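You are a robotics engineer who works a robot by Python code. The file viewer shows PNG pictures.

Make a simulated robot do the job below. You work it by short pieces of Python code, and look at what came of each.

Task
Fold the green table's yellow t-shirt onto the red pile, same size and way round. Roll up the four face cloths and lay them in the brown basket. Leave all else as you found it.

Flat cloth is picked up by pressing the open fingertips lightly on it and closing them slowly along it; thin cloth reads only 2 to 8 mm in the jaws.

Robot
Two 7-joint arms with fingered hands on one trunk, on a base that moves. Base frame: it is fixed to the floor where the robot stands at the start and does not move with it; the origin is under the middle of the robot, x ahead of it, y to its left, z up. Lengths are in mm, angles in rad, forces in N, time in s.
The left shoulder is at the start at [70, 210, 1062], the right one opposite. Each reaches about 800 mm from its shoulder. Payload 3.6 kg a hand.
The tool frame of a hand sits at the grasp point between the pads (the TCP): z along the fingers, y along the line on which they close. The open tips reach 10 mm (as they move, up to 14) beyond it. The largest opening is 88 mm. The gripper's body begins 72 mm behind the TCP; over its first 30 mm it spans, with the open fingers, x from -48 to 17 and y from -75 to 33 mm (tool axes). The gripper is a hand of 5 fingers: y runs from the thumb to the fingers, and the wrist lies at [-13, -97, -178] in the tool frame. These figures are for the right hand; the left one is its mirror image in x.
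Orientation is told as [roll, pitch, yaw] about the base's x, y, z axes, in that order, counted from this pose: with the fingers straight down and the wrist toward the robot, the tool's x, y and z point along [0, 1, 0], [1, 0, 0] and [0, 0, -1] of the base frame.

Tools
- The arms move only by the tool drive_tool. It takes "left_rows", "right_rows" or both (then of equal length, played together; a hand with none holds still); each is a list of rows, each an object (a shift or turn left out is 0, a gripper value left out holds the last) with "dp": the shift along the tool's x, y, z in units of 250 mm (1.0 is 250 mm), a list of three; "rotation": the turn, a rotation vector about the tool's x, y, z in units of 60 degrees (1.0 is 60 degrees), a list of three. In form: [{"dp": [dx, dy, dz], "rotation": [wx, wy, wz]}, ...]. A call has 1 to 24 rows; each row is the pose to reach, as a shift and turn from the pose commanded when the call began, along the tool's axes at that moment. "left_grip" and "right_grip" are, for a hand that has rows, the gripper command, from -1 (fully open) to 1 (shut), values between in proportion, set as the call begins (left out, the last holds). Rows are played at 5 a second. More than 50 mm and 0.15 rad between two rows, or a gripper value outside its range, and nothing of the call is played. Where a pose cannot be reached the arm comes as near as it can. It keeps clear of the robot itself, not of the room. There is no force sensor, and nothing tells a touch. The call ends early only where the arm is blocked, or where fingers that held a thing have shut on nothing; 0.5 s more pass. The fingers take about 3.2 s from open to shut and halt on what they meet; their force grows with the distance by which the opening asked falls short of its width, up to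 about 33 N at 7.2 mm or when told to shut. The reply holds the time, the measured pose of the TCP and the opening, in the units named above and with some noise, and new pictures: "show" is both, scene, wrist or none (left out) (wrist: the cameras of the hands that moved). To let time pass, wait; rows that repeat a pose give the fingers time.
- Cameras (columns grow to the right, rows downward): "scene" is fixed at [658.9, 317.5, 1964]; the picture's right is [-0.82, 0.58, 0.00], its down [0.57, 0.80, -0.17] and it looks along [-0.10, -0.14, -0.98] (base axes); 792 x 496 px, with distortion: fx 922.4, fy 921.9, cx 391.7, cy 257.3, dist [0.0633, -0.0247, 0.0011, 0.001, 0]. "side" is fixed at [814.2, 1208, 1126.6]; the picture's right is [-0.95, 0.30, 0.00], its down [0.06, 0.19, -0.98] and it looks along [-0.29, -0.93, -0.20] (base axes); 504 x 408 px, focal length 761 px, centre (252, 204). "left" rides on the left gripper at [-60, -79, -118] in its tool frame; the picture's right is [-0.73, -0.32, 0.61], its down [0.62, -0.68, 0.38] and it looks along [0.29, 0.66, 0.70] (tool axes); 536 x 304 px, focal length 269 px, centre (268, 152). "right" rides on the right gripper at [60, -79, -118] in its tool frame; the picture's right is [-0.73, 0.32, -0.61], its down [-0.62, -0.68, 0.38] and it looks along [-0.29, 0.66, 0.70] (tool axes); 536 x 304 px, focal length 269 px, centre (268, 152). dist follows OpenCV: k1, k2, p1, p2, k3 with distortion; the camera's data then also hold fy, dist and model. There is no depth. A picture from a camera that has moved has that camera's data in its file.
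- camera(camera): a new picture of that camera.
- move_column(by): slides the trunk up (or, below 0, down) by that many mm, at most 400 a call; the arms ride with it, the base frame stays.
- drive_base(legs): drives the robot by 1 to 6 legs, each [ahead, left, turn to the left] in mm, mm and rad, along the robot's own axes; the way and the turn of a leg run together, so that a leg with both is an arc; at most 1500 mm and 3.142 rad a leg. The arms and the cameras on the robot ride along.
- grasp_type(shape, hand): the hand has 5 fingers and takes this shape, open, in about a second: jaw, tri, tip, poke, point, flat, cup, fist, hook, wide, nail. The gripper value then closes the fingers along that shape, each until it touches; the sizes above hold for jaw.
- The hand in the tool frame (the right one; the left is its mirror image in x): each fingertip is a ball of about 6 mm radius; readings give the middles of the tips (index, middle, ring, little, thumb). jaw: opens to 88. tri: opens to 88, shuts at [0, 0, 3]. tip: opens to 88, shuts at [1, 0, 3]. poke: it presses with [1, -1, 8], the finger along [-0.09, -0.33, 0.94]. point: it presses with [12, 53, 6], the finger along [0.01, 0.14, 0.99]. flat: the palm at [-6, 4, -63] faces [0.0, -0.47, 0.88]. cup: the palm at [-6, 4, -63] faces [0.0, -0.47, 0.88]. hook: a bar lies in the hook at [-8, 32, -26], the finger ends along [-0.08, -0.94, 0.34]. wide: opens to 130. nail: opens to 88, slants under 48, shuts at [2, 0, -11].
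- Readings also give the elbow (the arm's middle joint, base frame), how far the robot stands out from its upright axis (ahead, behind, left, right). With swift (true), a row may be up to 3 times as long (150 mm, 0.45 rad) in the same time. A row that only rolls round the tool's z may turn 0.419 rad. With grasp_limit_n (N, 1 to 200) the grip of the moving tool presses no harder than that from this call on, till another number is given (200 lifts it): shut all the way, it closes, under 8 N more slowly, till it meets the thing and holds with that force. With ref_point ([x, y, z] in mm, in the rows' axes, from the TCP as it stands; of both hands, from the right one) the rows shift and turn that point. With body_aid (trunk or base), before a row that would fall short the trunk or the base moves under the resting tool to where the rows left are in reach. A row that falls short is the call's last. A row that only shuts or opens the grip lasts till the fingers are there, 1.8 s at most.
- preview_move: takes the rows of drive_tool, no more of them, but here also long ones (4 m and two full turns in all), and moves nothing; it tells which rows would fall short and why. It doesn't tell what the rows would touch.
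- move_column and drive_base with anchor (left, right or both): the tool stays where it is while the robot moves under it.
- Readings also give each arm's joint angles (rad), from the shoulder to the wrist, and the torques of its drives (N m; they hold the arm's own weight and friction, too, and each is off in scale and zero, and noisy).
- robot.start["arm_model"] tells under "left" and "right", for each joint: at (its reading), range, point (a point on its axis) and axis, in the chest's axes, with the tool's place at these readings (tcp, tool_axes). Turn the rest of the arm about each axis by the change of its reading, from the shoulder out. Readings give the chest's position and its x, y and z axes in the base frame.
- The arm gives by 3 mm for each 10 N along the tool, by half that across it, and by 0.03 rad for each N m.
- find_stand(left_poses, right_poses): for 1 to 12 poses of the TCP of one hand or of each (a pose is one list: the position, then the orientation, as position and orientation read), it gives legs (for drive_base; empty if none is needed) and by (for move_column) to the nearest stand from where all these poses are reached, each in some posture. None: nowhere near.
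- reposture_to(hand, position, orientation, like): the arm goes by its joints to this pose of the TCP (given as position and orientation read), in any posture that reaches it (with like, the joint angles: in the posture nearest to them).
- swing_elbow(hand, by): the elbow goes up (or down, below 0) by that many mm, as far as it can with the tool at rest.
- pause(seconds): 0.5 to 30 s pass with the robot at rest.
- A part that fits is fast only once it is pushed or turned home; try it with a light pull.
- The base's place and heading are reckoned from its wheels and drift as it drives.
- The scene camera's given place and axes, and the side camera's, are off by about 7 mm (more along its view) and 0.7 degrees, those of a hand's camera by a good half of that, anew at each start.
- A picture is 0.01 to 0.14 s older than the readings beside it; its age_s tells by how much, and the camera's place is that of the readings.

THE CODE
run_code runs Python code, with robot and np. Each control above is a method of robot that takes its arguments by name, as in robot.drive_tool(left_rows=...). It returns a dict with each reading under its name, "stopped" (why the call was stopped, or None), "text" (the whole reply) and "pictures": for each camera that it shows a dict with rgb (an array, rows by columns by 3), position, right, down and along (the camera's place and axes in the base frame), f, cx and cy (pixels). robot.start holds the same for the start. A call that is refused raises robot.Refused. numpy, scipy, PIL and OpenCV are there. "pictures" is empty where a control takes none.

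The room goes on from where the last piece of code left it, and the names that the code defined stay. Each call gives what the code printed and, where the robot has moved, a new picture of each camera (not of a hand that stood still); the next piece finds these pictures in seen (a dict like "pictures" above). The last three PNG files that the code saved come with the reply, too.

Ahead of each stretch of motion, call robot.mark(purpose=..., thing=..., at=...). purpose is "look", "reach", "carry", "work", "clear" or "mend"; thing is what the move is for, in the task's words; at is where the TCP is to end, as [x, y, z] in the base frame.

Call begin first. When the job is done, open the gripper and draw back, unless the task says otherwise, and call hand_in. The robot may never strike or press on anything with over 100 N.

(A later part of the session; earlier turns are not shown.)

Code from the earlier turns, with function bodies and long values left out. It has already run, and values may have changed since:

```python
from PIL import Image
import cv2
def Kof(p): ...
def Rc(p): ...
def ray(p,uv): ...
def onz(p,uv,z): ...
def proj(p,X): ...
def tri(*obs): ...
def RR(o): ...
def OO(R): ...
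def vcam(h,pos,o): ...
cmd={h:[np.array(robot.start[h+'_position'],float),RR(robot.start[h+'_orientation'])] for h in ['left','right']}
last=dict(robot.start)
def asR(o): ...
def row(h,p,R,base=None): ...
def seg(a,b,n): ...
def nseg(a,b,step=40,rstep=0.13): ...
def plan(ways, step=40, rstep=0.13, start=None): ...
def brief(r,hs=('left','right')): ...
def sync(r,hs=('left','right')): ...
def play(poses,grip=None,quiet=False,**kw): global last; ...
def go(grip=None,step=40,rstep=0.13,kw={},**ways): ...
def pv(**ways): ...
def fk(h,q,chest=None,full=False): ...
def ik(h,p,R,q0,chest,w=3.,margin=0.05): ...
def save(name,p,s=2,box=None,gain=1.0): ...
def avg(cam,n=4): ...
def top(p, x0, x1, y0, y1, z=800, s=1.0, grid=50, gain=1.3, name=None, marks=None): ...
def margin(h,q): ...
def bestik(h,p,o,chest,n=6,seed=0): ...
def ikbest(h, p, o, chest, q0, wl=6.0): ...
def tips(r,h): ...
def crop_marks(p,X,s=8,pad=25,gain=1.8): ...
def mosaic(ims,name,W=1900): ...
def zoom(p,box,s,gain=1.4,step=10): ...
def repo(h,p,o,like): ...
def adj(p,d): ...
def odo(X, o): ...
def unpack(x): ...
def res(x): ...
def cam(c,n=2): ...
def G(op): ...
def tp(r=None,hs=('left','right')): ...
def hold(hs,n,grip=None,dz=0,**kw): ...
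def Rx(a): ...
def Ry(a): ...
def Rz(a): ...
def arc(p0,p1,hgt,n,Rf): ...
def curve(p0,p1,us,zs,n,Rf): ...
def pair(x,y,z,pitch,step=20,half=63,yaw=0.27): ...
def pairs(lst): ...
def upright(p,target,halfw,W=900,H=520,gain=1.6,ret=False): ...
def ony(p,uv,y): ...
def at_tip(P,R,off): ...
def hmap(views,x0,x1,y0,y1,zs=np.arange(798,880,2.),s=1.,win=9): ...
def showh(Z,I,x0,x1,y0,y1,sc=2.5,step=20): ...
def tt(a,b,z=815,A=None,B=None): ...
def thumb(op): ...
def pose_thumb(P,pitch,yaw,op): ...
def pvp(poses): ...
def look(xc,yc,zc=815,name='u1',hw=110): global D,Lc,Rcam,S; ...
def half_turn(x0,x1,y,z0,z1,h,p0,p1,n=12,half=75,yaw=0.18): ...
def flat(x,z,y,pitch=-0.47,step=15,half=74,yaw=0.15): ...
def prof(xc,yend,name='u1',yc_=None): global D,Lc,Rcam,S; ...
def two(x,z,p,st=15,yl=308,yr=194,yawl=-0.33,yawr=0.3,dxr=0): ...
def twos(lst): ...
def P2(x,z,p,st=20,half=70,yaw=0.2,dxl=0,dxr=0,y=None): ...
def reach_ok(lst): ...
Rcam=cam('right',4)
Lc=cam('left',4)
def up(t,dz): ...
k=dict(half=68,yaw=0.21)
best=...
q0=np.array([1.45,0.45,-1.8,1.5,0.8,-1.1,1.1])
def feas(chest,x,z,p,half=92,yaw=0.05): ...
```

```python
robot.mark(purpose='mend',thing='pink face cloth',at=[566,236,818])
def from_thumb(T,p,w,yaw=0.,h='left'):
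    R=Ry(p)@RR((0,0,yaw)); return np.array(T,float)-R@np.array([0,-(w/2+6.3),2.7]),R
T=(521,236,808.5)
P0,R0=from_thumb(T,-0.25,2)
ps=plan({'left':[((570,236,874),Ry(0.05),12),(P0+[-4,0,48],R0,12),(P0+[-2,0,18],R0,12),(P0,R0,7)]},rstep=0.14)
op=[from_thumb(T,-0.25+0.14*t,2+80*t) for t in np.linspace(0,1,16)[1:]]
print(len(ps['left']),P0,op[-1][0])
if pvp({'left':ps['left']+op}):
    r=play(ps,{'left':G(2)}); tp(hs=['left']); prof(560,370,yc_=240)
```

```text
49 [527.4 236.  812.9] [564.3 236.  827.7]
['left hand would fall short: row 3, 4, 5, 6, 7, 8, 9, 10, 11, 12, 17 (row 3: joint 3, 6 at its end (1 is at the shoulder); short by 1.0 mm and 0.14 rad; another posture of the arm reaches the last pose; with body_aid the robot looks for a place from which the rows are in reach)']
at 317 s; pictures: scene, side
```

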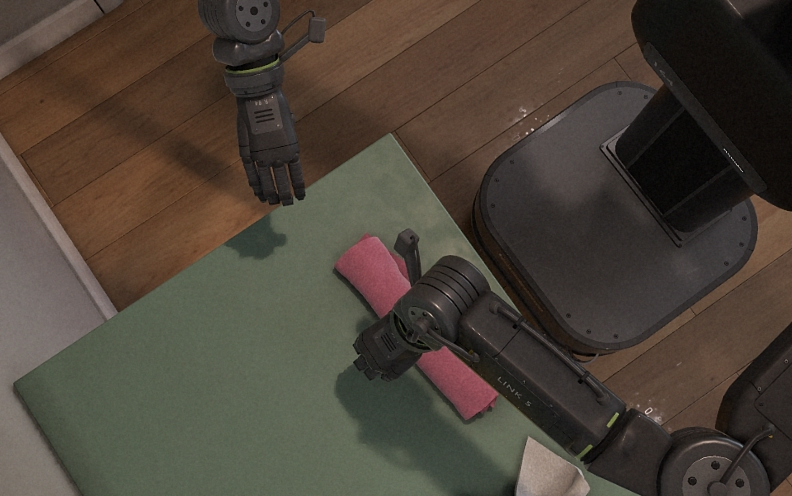

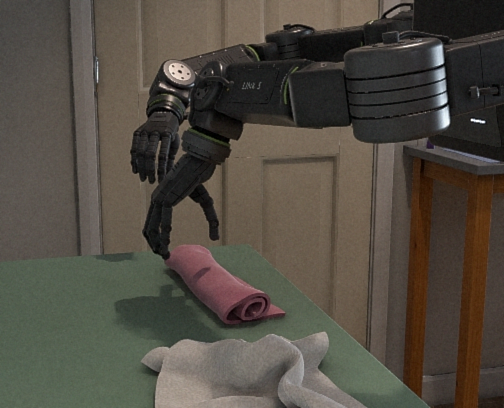

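```python
for yaw in (0.,-0.15,-0.3):
    P0,R0=from_thumb(T,-0.25,2,yaw)
    ps=plan({'left':[((570,236,874),Ry(0.05)@RR((0,0,yaw)),9),(P0+[-4,0,46],R0,9),(P0+[-2,0,18],R0,10),(P0,R0,7)]},rstep=0.14)
    op=[from_thumb(T,-0.25+0.14*t,2+80*t,yaw) for t in np.linspace(0,1,16)[1:]]
    print(yaw,len(ps['left']),P0,op[-1][0])
    if pvp({'left':ps['left']+op}):
        r=play(ps,{'left':G(2)}); tp(hs=['left']); prof(560,370,yc_=240); break
```

```text
0.0 18 [526.1 236.  814.4] [558.2 236.  837.8]
["left hand would fall short: row 9, 10, 11, 12, 13, 14, 15, 16, 17, 18, 19, 20, 21, 22, 23, 24 (row 9: the arm would meet the robot's body; short by 11.0 mm and 0.017 rad; another posture of the arm reaches the last pose; with body_aid the robot looks for a place from which the rows are in reach)"]
-0.15 20 [524.4 235.2 815.4] [548.1 225.2 845.8]
  left [524.9, 236.6, 815.3] [0.045, -0.747, -0.18] open 2.3 elbow [243.0, 553.0, 851.0] q [0.257, 0.384, -1.204, 2.049, -0.915, -1.196, 1.253]
  t 321.9 stopped None chest [89.2, 251.9, 1133.3]
   left tool tips [[-4.3, 7.2, 3.7], [9.0, 6.8, 3.9], [23.1, 6.6, 0.2], [36.1, 8.8, -10.6], [-0.3, -4.6, 2.1]] 
      z bottoms [815.4 817.1 819.4 824.5 804.6] tq [5.17, 0.3, 1.51, 3.63, -0.37, 0.16, -0.01]
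at 322 s; pictures: scene, left, side, u1.png
```

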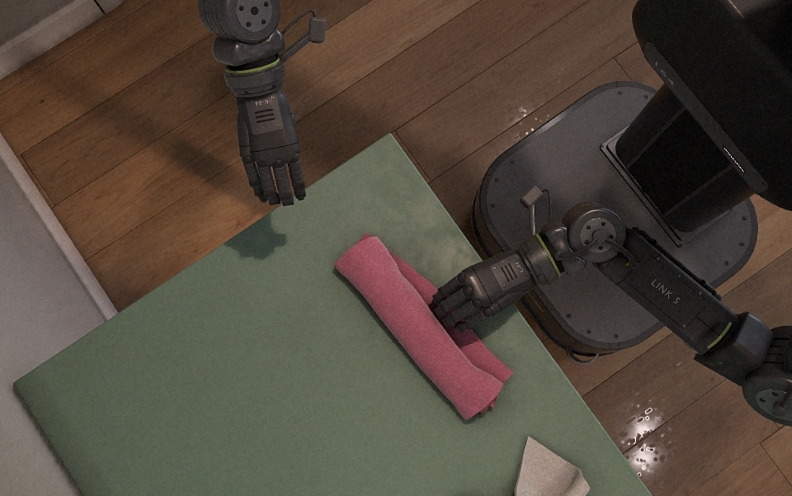

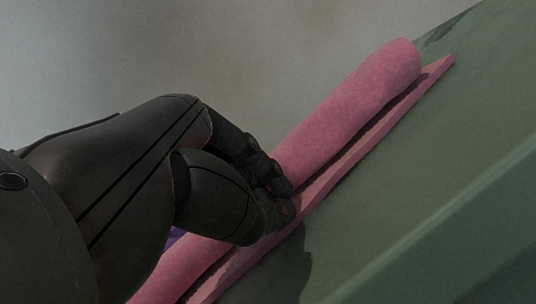

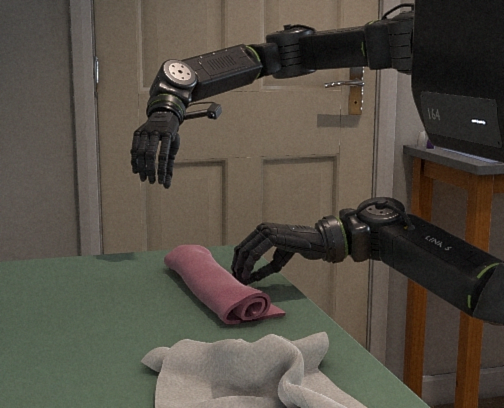

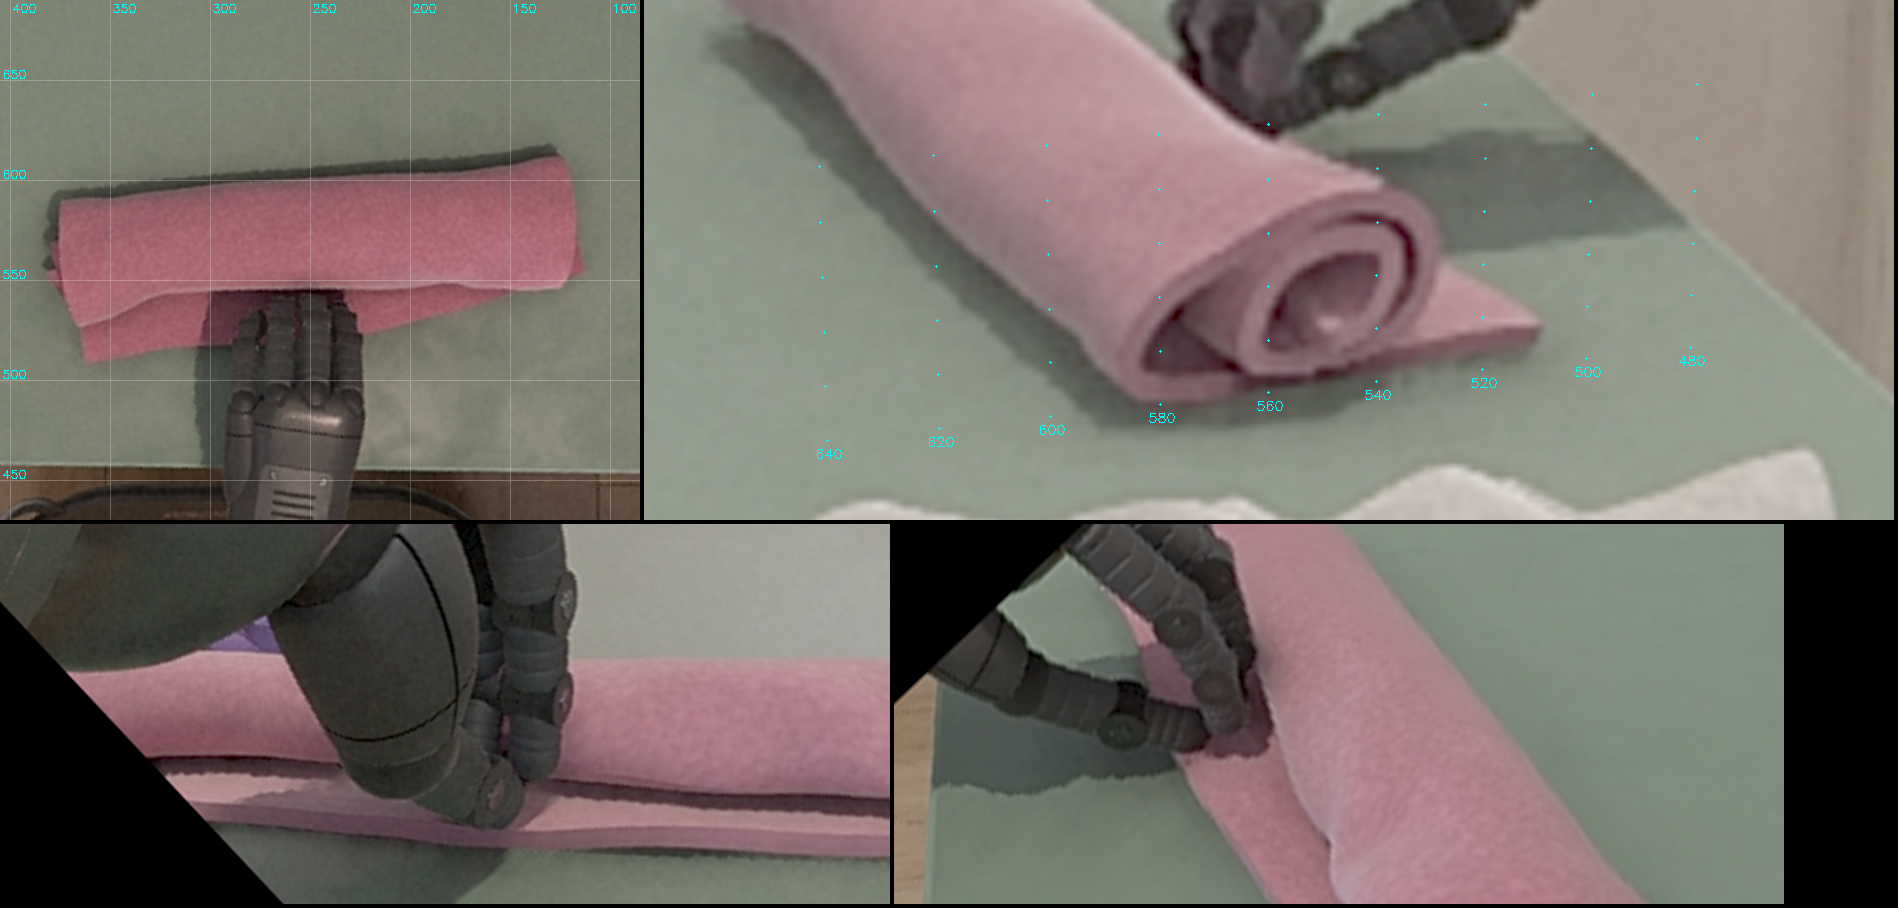

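```python
R0=np.array([[0,1,0],[1,0,0],[0,0,-1.]])
print(np.round(RR(last['left_orientation'])-cmd['left'][1],3), np.round(RR(last['right_orientation'])-cmd['right'][1],3))
print(tips(last,'left').round(1))
T=tips(last,'left')[4].copy(); T[2]=808.8
def oppath(p1,yaw1,n=15,w1=82):
    out=[]
    for t in np.linspace(0,1,n+1)[1:]:
        out.append(from_thumb(T,-0.75+(p1+0.75)*min(1,t*1.6),2+(w1-2)*t,-0.13+(yaw1+0.13)*t))
    return out
for p1,y1 in ((-0.15,-0.13),(-0.15,-0.3),(-0.25,-0.13),(-0.25,-0.3)):
    print(p1,y1,pvp({'left':oppath(p1,y1)}))
```

```text
[[ 0. -0. -0.]
 [-0. -0. -0.]
 [-0.  0.  0.]] [[ 0.  0.  0.]
 [ 0. -0. -0.]
 [-0. -0.  0.]]
[[532.  231.1 817.3]
 [533.8 244.3 817.4]
 [533.2 258.5 820.4]
 [529.5 271.9 830.2]
 [523.  236.7 810.6]]
["left hand would fall short: row 11, 12, 13, 14, 15 (row 11: the arm would meet the robot's body; short by 6.0 mm and 0.035 rad; another posture of the arm reaches the last pose; with body_aid the robot looks for a place from which the rows are in reach)"]
-0.15 -0.13 False
-0.15 -0.3 True
-0.25 -0.13 True
-0.25 -0.3 True
at 322 s; pictures: scene, side
```

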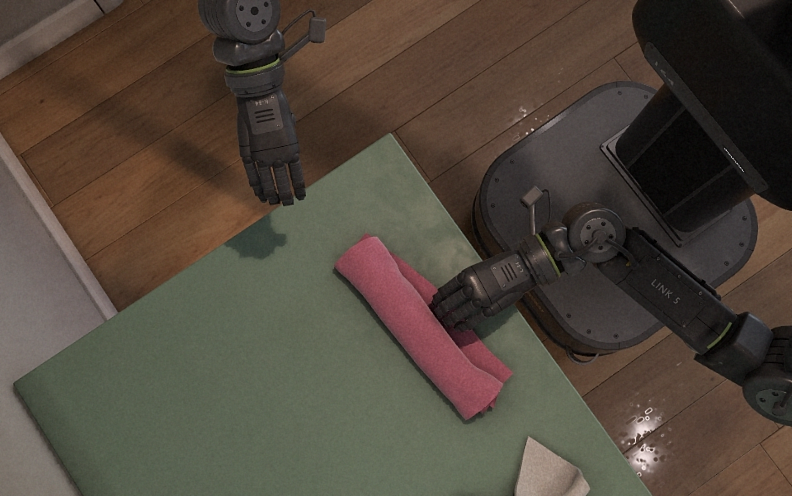

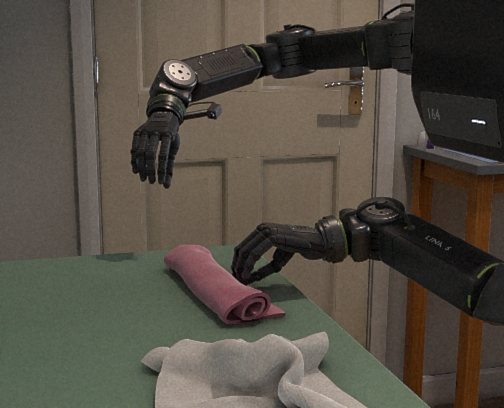

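```python
r=play({'left':oppath(-0.15,-0.3)},{'left':G(82)}); tp(hs=['left']); prof(600,370,yc_=240)
```

```text
left [567.6, 224.3, 817.9] [0.04, -0.14, -0.297] open 80.3 elbow [239.0, 411.0, 842.0] q [0.192, -0.12, -0.581, 1.944, -0.237, -1.417, 0.232]
  t 325.5 stopped None chest [89.6, 251.6, 1133.9]
   left tool tips [[-4.6, 47.1, 2.7], [8.2, 48.0, 2.8], [23.4, 46.7, 0.5], [36.7, 45.9, -14.7], [0.6, -45.4, 2.4]] 
      z bottoms [815.6 816.2 818.8 834.3 803.2] tq [7.77, -3.41, -0.58, 3.88, -0.05, 0.62, 0.01]
at 325 s; pictures: scene, left, side, u1.png
```

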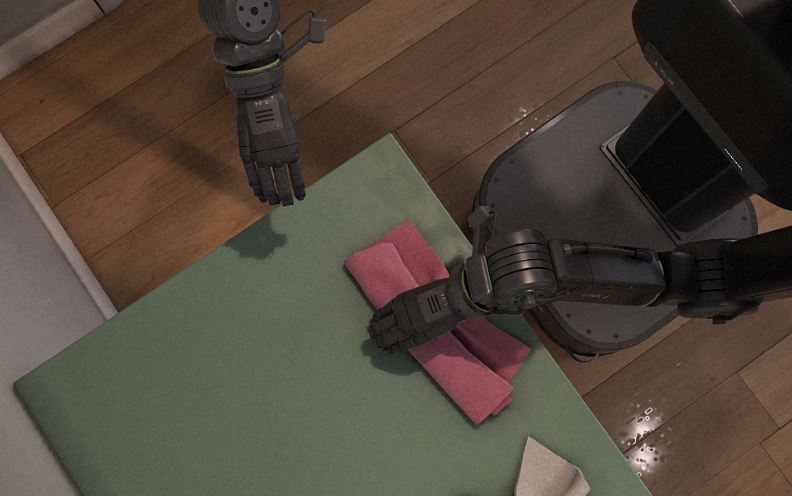

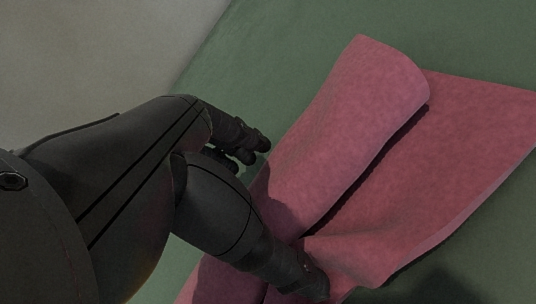

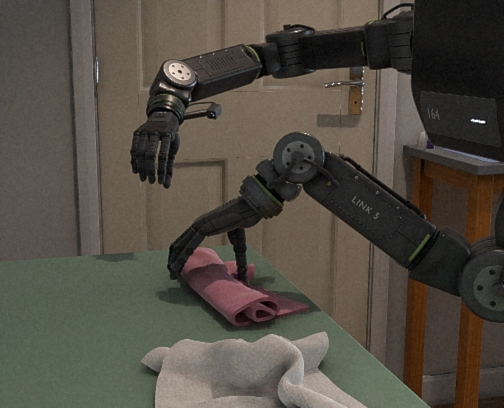

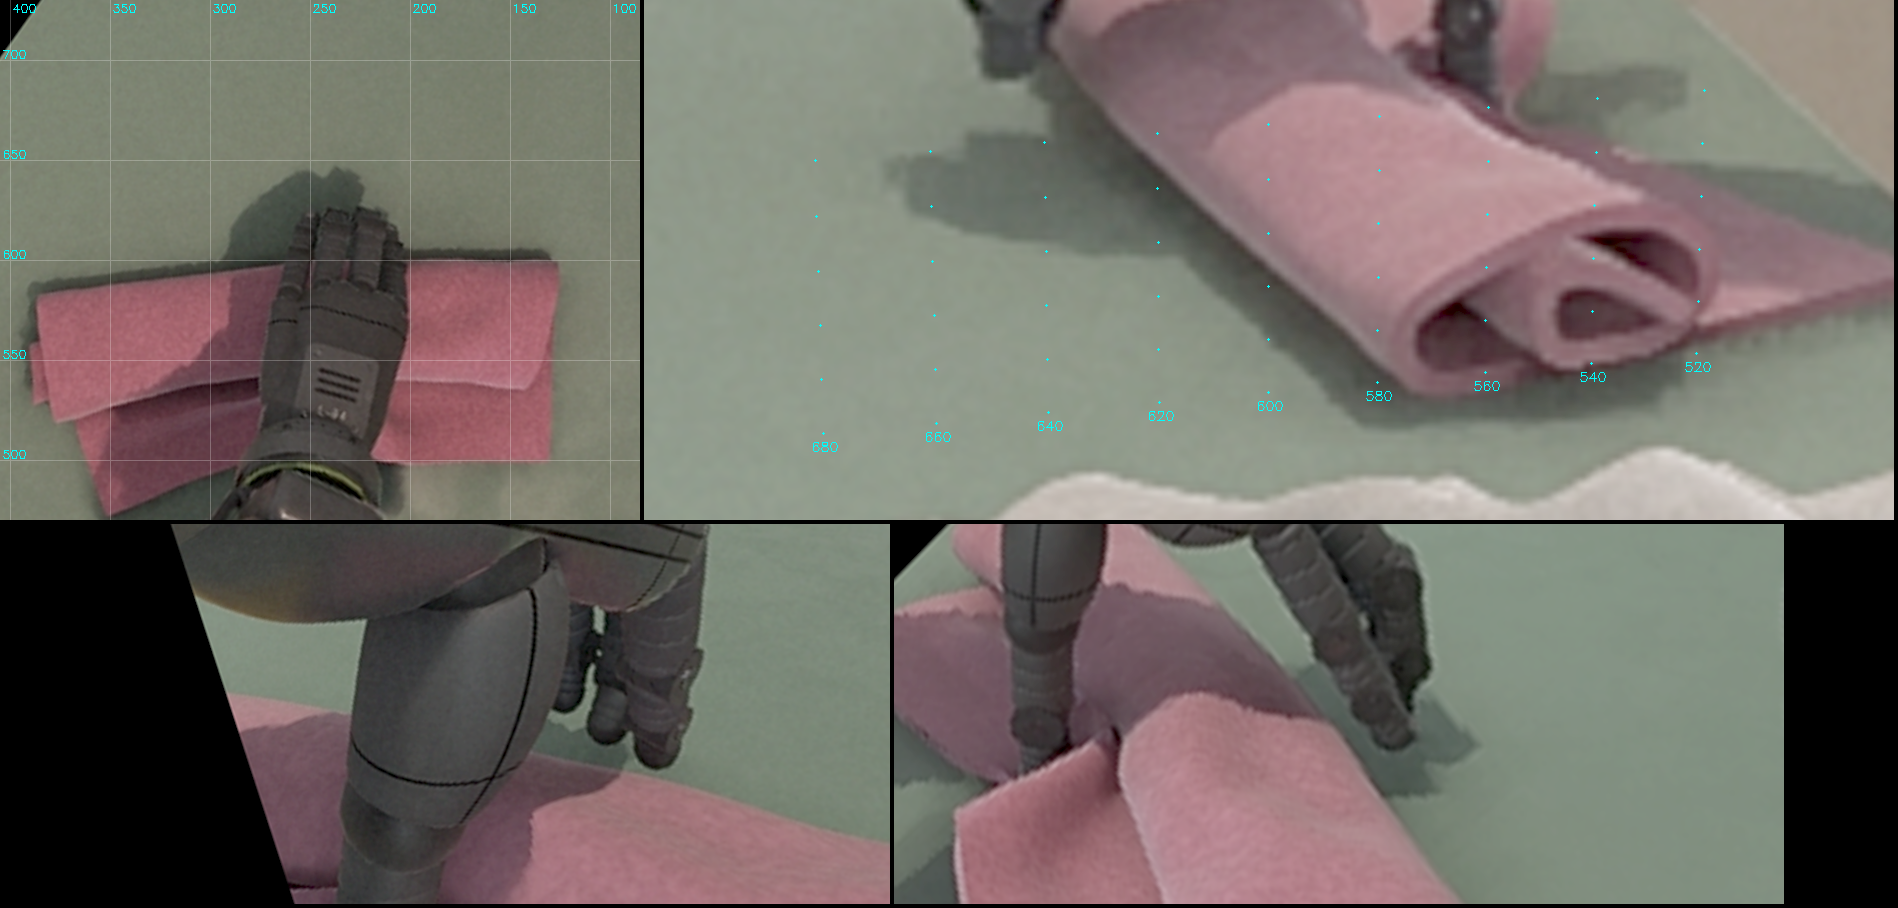

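```python
robot.mark(purpose='mend',thing='pink face cloth',at=[520,325,900])
r=robot.move_column(by=45); last.update(r); sync(r); brief(r)
ps=plan({'left':[((575,250,915),Ry(-0.3)@RR((0,0,-0.3)),25)]})
if pvp(ps): r=play(ps,{'left':G(30)})
ch=np.array(last['chest position'])
Rg=Ry(0.0)@RR((0,0,-0.1))
ql,e=ikbest('left',(525,328,900),Rg,ch,np.array([1.55,0.55,-1.95,2.0,0.7,-1.0,1.5]),wl=2.); print(ql.round(2),e)
```

```text
left [568.7, 224.3, 862.1] [0.042, -0.141, -0.305] open 83.1 elbow [239.0, 411.0, 886.0] q [0.19, -0.119, -0.576, 1.943, -0.23, -1.41, 0.22]
  right [590.0, 11.8, 959.6] [0.0, -0.3, 1.15] open 51.1 elbow [277.0, -240.0, 1157.0] q [1.398, 1.257, -1.6, 1.768, 2.283, -0.724, -1.068]
  t 326.7 stopped None chest [89.9, 251.3, 1178.7]
  left [574.2, 249.9, 915.6] [0.096, -0.286, -0.311] open 30.4 elbow [239.0, 420.0, 884.0] q [0.188, -0.091, -0.559, 2.107, -0.269, -1.417, 0.161]
  t 327.9 stopped None chest [89.9, 251.3, 1178.4]
[ 1.8  0.6 -2.2  2.2  0.7 -1.2  1.9] 0.03288543192736139
at 328 s; pictures: scene, right, left, side
```

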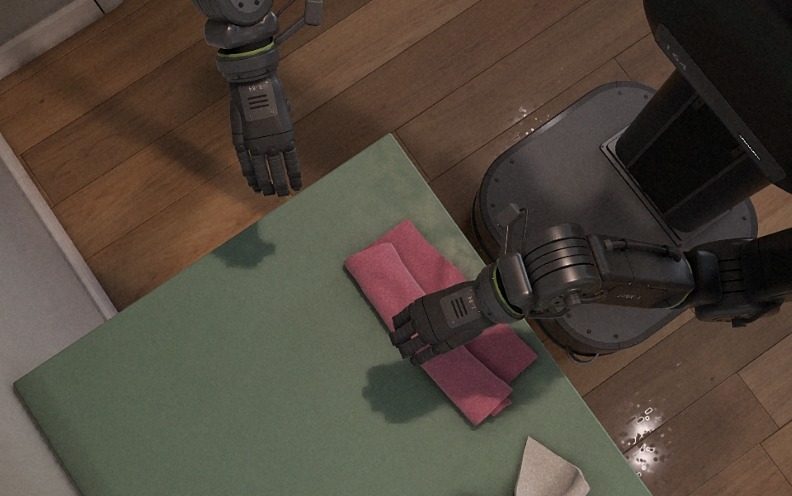

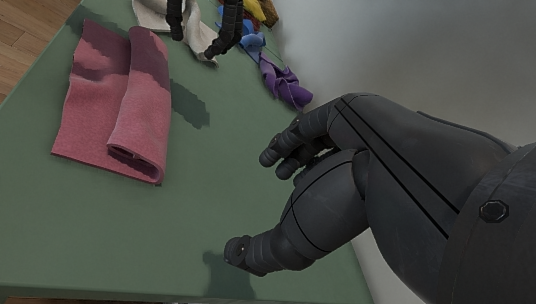

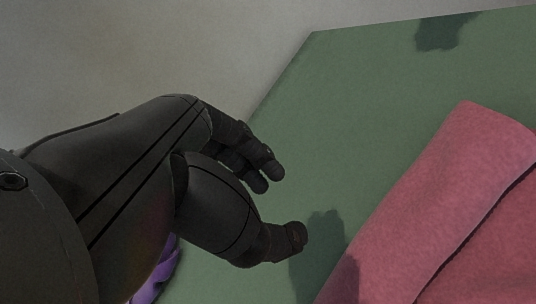

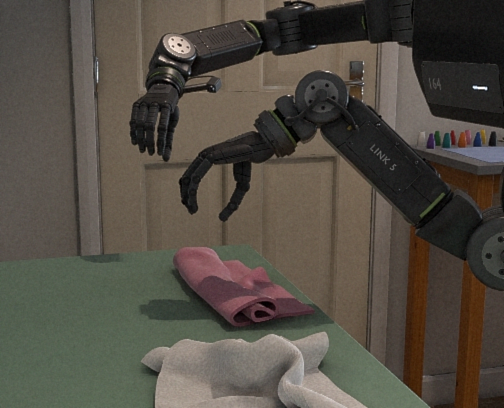

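```python
r=repo('left',(525,328,900),(0,0,-0.1),(1.7,0.6,-2.05,2.15,0.7,-1.15,1.7))
ps=plan({'right':[((530,150,905),RR((0,0,0.1)),40)]},rstep=0.14)
if pvp(ps): r=play(ps,{'right':G(30)})
S=cam('scene',3);Lc=cam('left',2);Rcam=cam('right',2);D=cam('side',3)
mosaic([top(S,440,640,90,400,805,2),top(Lc,440,640,90,400,805,2,gain=1.7),top(Rcam,440,640,90,400,805,2,gain=1.7),upright(D,(520,330,815),100,1000,480,gain=1.9)],'u1')
```

```text
left [525.3, 327.1, 900.0] [-0.004, 0.0, -0.107] open 31.2 elbow [423.0, 619.0, 1196.0] q [1.682, 0.618, -2.072, 2.257, 0.667, -1.248, 1.806]
  t 330.6 stopped None chest [90.5, 252.1, 1180.3]
  right [529.9, 150.8, 905.8] [-0.003, -0.005, 0.103] open 29.6 elbow [389.0, -156.0, 1137.0] q [1.412, 0.791, -1.761, 2.281, 0.625, -1.36, 1.541]
  t 333.0 stopped None chest [90.4, 252.6, 1179.3]
at 333 s; pictures: scene, right, left, side, u1.png
```

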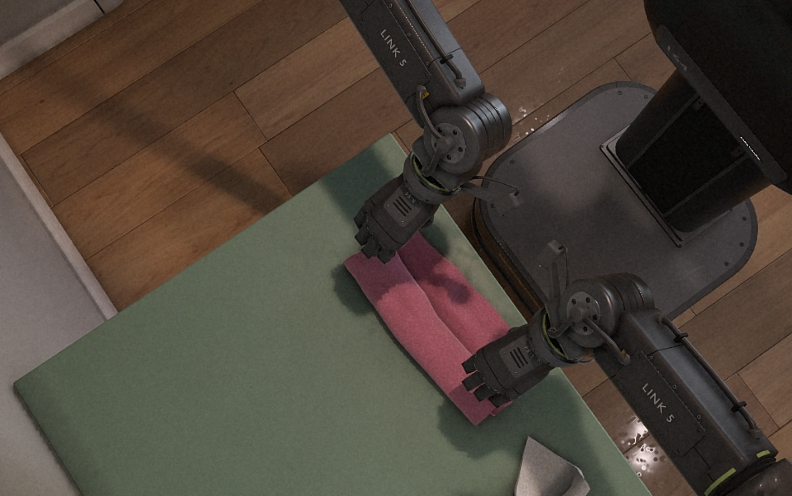

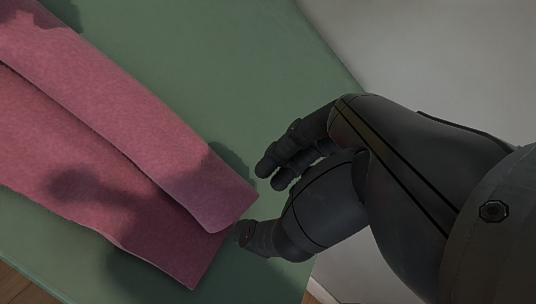

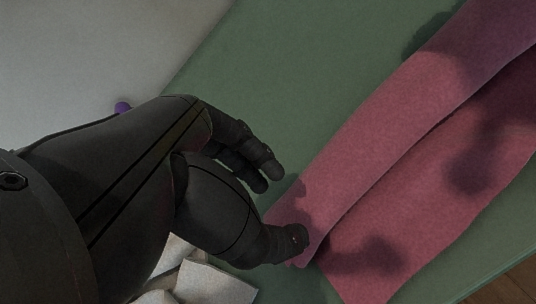

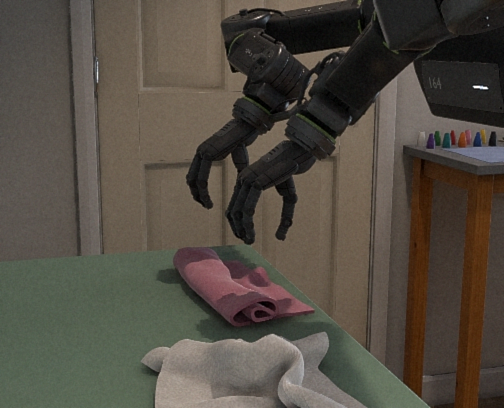

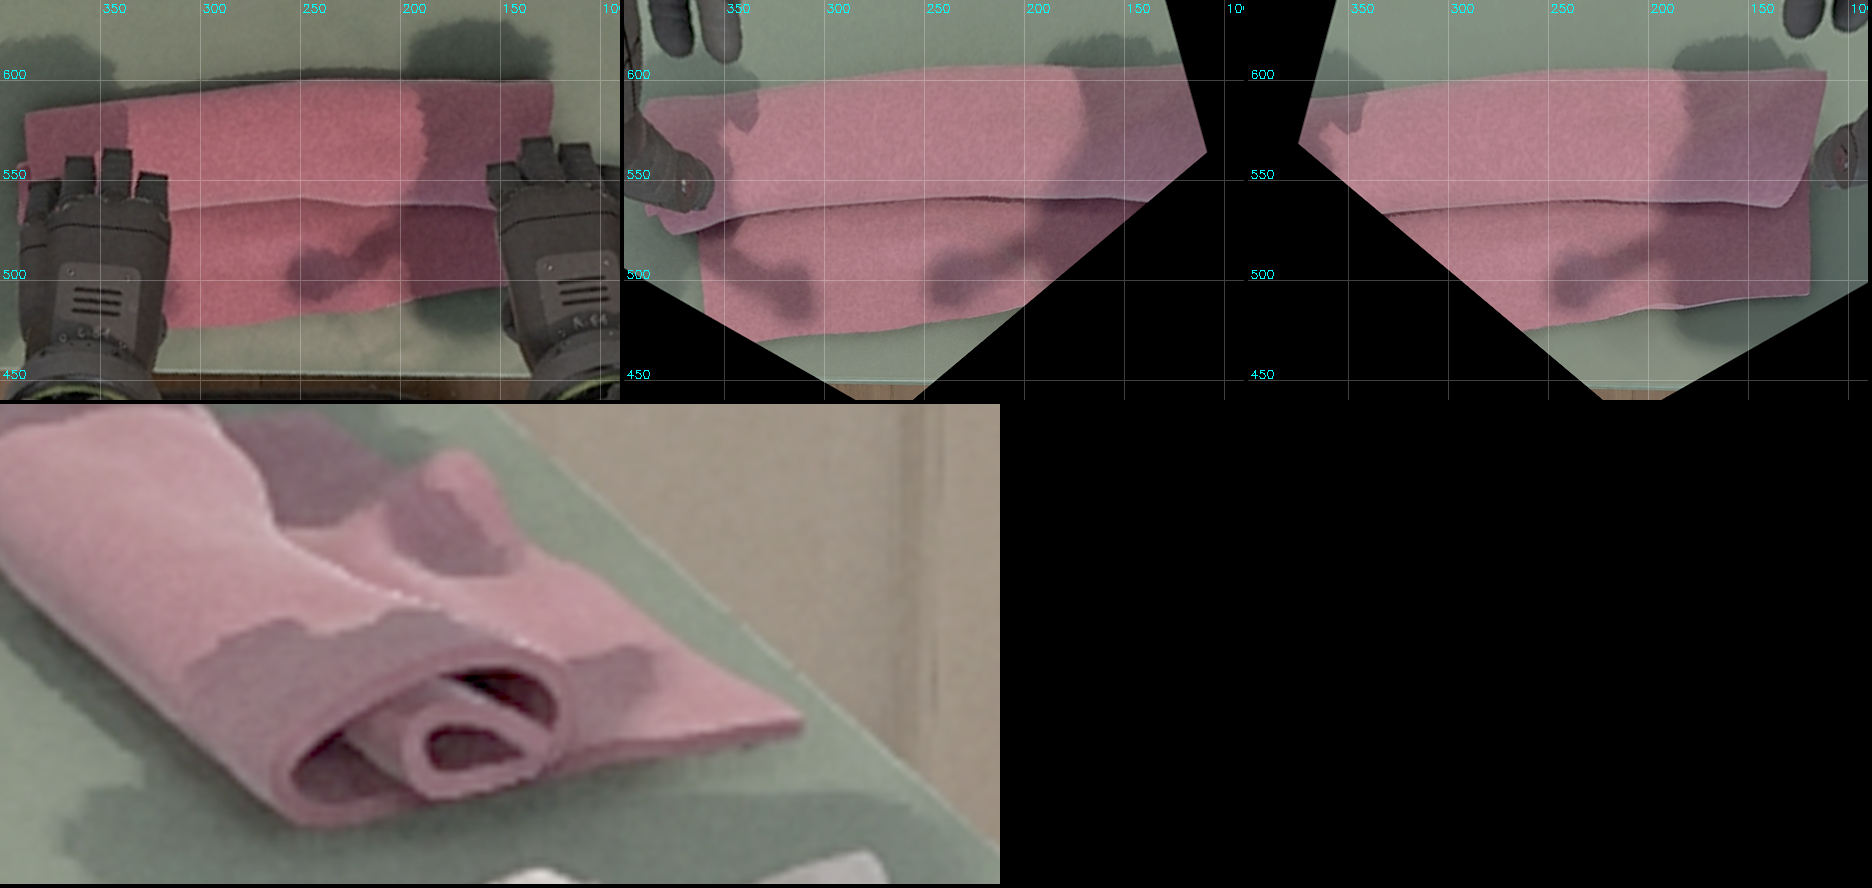

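```python
robot.mark(purpose='mend',thing='pink face cloth',at=[500,240,812])
def LR(l,r,st=20):
    # l,r = (x,y,z,pitch,yaw)
    return tuple(((a[0],a[1],a[2]),Ry(a[3])@RR((0,0,a[4])),st) for a in (l,r))
ps=plan(twos([LR((492,324,850,0,0.0),(511,157,850,0,0.1),25),LR((490,324,825,0,0.0),(509.5,157,825,0,0.1),13),LR((490,324,811.5,0,0.0),(509.5,157,811.5,0,0.1),7)]))
lift=plan(twos([LR((490,324,811.5,0,0.0),(509.5,157,811.5,0,0.1),50),LR((520,329,900,-0.15,0.0),(525,151,900,-0.15,0.05),45),LR((545,331,1080,-0.25,0),(545,149,1080,-0.25,0),45),LR((805,331,822,-0.2,0),(805,149,822,-0.2,0),45)]))
print(pvp(lift))
if pvp(ps):
    r=play(ps,{'left':G(20),'right':G(20)},quiet=True)
    r=hold(['left','right'],4,{'left':1,'right':1}); tp()
    prof(520,370,yc_=240)
```

```text
True
  left [490.1, 323.9, 812.1] [-0.003, 0.002, 0.0] open 0.0 elbow [437.0, 586.0, 1137.0] q [1.482, 0.49, -2.203, 2.19, 0.436, -1.349, 2.08]
  right [509.8, 158.1, 813.3] [-0.004, -0.005, 0.105] open 0.0 elbow [398.0, -134.0, 1104.0] q [1.314, 0.695, -1.993, 2.173, 0.358, -1.265, 1.737]
  t 337.0 stopped None chest [89.9, 252.9, 1179.4]
   left tool tips [[-5.5, -2.6, 1.9], [10.5, -1.4, 2.0], [22.5, -1.4, 0.4], [34.9, 0.8, -9.7], [0.9, 6.8, -0.7]] 
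      z bottoms [804.2 804.1 805.6 815.7 806.8] tq [11.07, 1.03, 3.3, 0.97, -0.18, -0.19, -0.09]
   right tool tips [[5.9, 5.2, 4.1], [-8.8, 0.5, 2.9], [-23.3, -2.4, -0.4], [-35.9, 0.3, -10.0], [1.0, -7.8, 2.0]] 
      z bottoms [803.2 804.4 807.8 817.4 805.3] tq [7.83, 0.92, 3.13, 1.78, 0.0, -0.03, -0.01]
at 340 s; pictures: scene, right, left, side, u1.png
```

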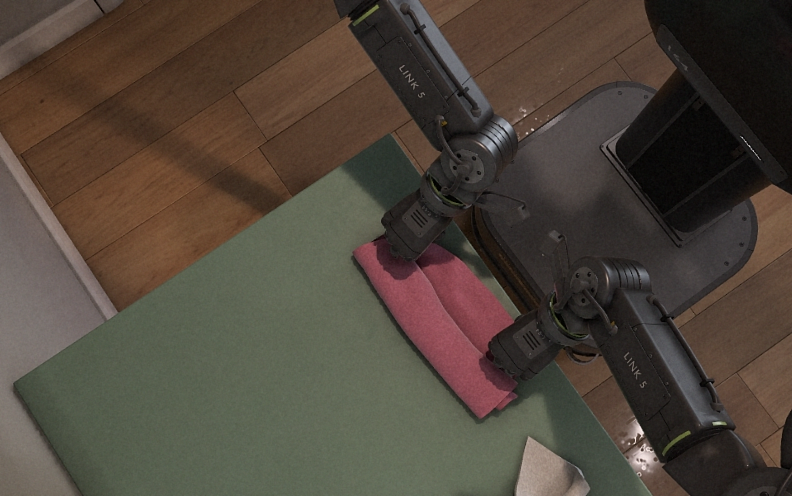

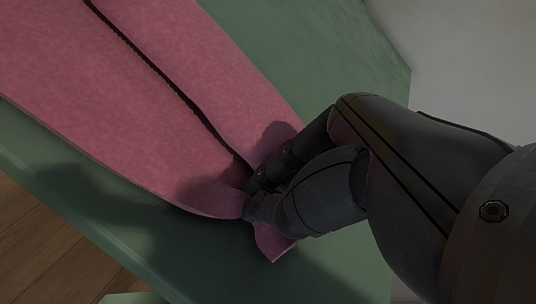

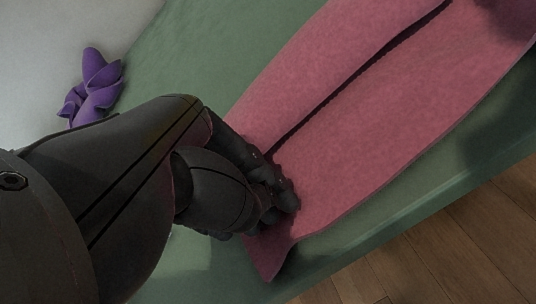

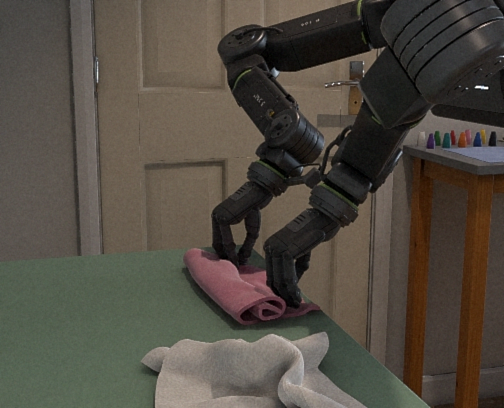

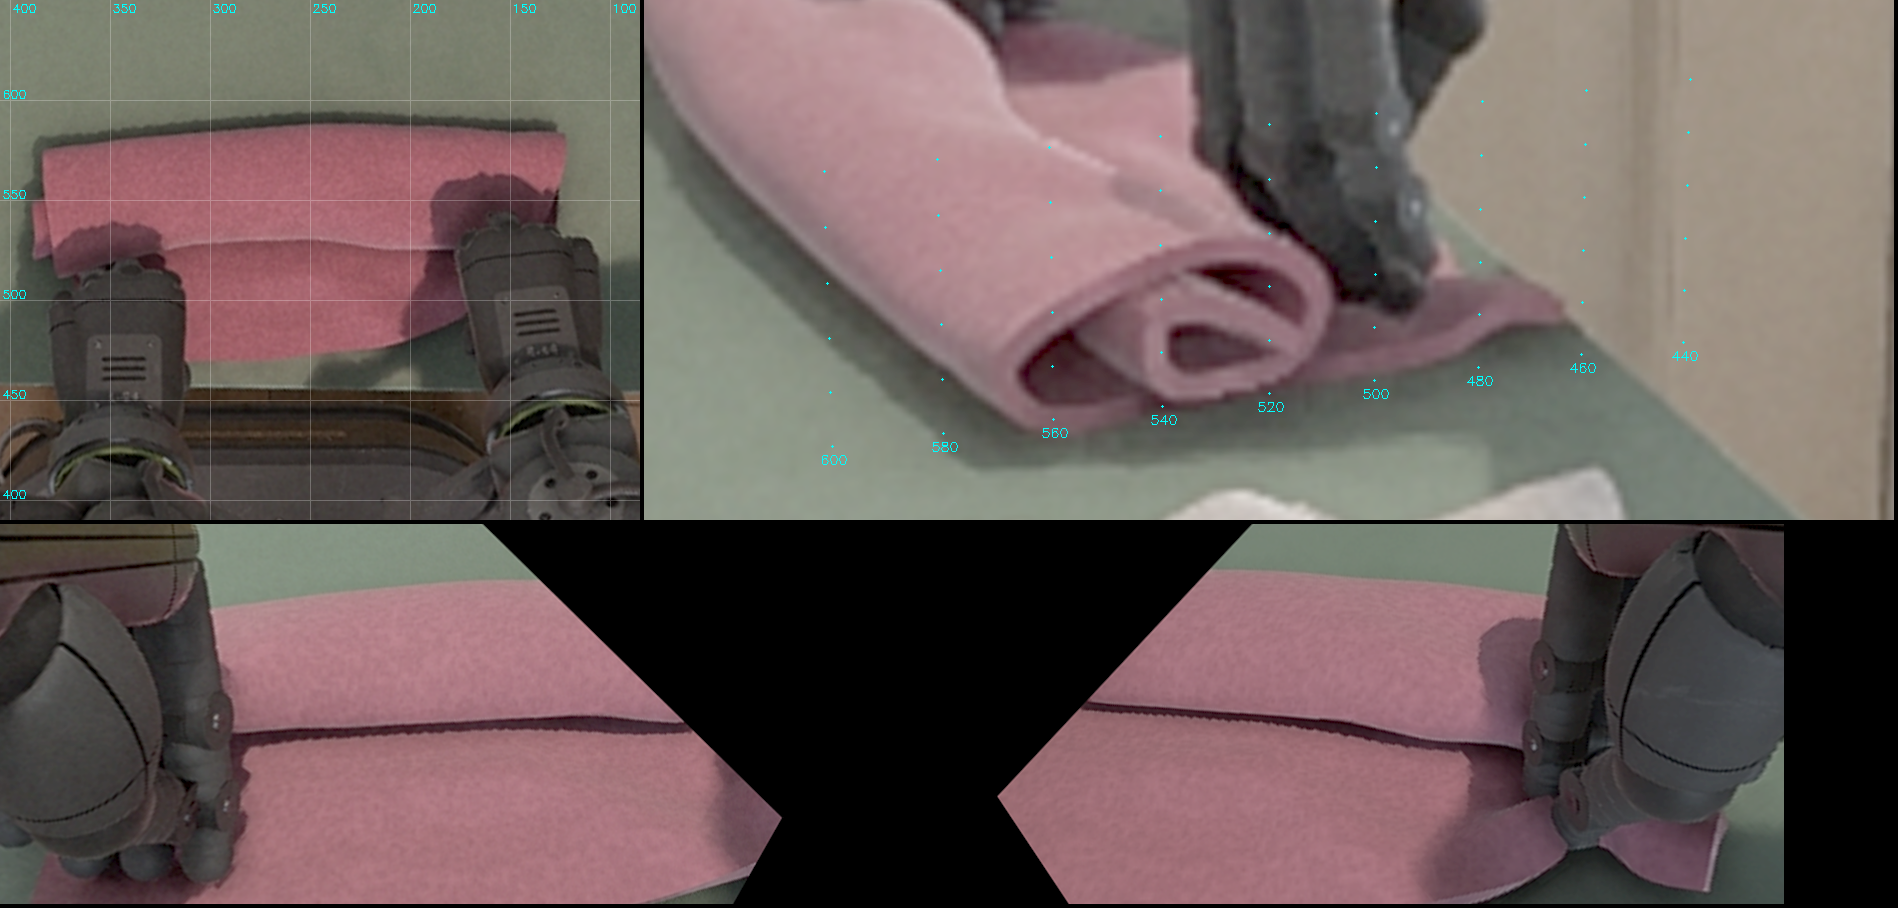

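```python
RL=Ry(-0.03)@RR((0,0,0))
r=play(plan({'left':[((490,324,819),RL,4),((491,324,819),RL,0.3),((491,324,811),RL,4)]}),{'left':G(24)},quiet=True); tp(hs=['left'])
r=hold(['left'],4,{'left':1}); tp(hs=['left'])
Lc=cam('left',2); Image.fromarray(upright(Lc,(490,324,812),60,890,500)).save('u1.png')
```

```text
left tool tips [[-5.1, 17.4, 4.1], [8.4, 17.6, 2.3], [23.2, 17.9, -0.4], [36.3, 19.8, -10.9], [0.2, -18.4, 1.1]] 
      z bottoms [803.5 805.2 807.9 818.4 805.3] tq [9.57, 1.01, 2.72, 0.49, 0.08, 0.06, -0.12]
  left [491.0, 324.1, 813.4] [-0.004, -0.031, 0.0] open 0.0 elbow [438.0, 585.0, 1136.0] q [1.484, 0.483, -2.215, 2.201, 0.4, -1.372, 2.105]
  t 346.3 stopped None chest [89.2, 253.0, 1178.3]
   left tool tips [[-4.4, 2.8, 3.7], [9.4, 2.2, 2.8], [23.2, -1.0, -0.3], [35.9, -0.1, -9.7], [0.3, -7.7, 3.5]] 
      z bottoms [803.8 804.6 807.6 816.9 803.7] tq [9.92, 0.68, 2.41, 0.38, -0.01, -0.03, -0.1]
at 346 s; pictures: scene, side, u1.png
```

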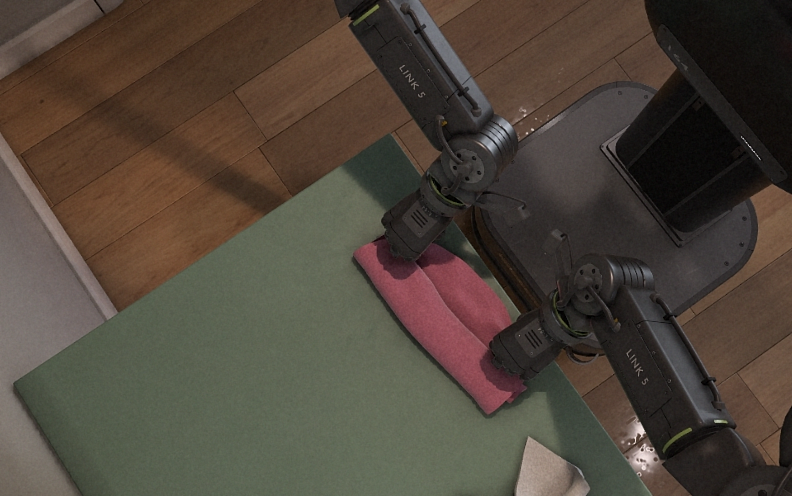

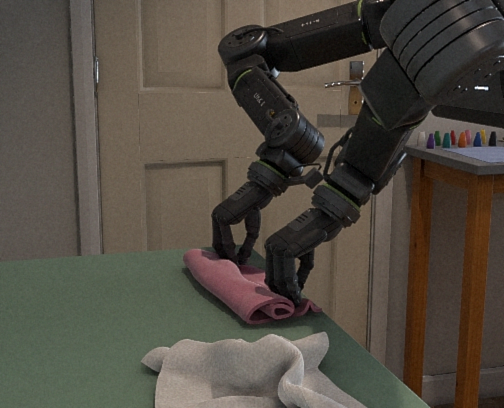

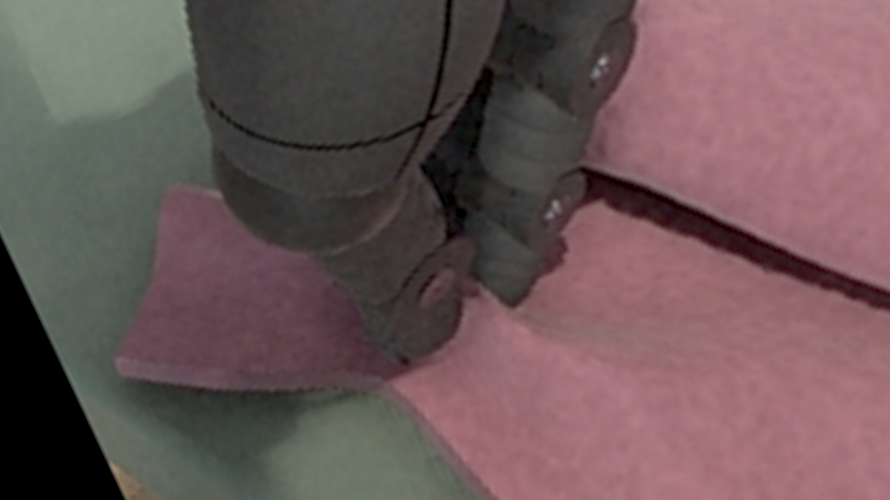

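```python
robot.mark(purpose='mend',thing='pink face cloth',at=[545,240,1075])
ps=plan(twos([LR((505,326,850,-0.08,0.0),(515,155,850,-0.08,0.07),22),LR((535,328,930,-0.2,0.0),(537,152,930,-0.2,0.03),40),LR((542,329,1075,-0.25,0),(542,151,1075,-0.25,0),45)]))
def hangview(xc=560,ye=370,zt=1075,name='u1',yc_=240):
    global S,D,Lc,Rcam
    S=cam('scene');D=cam('side',2);Lc=cam('left',1);Rcam=cam('right',1)
    im,vD=upright(D,(xc,ye,940),170,900,900,ret=True,gain=1.9)
    for x in range(int(xc//40*40)-120,int(xc)+160,40):
        for z in range(800,1100,20):
            u,v=proj(vD,(x,ye,z))[0];cv2.circle(im,(int(u),int(v)),1,(0,255,255),-1)
        u,v=proj(vD,(x,ye,800))[0];cv2.putText(im,str(x),(int(u)-12,int(v)+18),0,0.45,(0,255,255),1)
    mosaic([im,np.vstack([upright(Lc,(xc-15,yc_+20,zt-60),150,890,440),upright(Rcam,(xc-15,yc_-20,zt-60),150,890,440)])],name)
if pvp(ps):
    r=play(ps); hangview()
```

```text
left [541.8, 329.2, 1074.9] [0.0, -0.248, 0.0] open 0.0 elbow [371.0, 603.0, 1352.0] q [2.311, 0.555, -2.121, 2.381, 0.998, -1.258, 1.958]
  right [541.1, 153.4, 1075.9] [-0.002, -0.25, 0.003] open 0.0 elbow [357.0, -122.0, 1345.0] q [2.325, 0.644, -2.149, 2.416, 0.97, -1.243, 1.904]
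  t 348.7 stopped None chest [89.6, 253.2, 1178.6]
at 351 s; pictures: scene, right, left, side, u1.png
```

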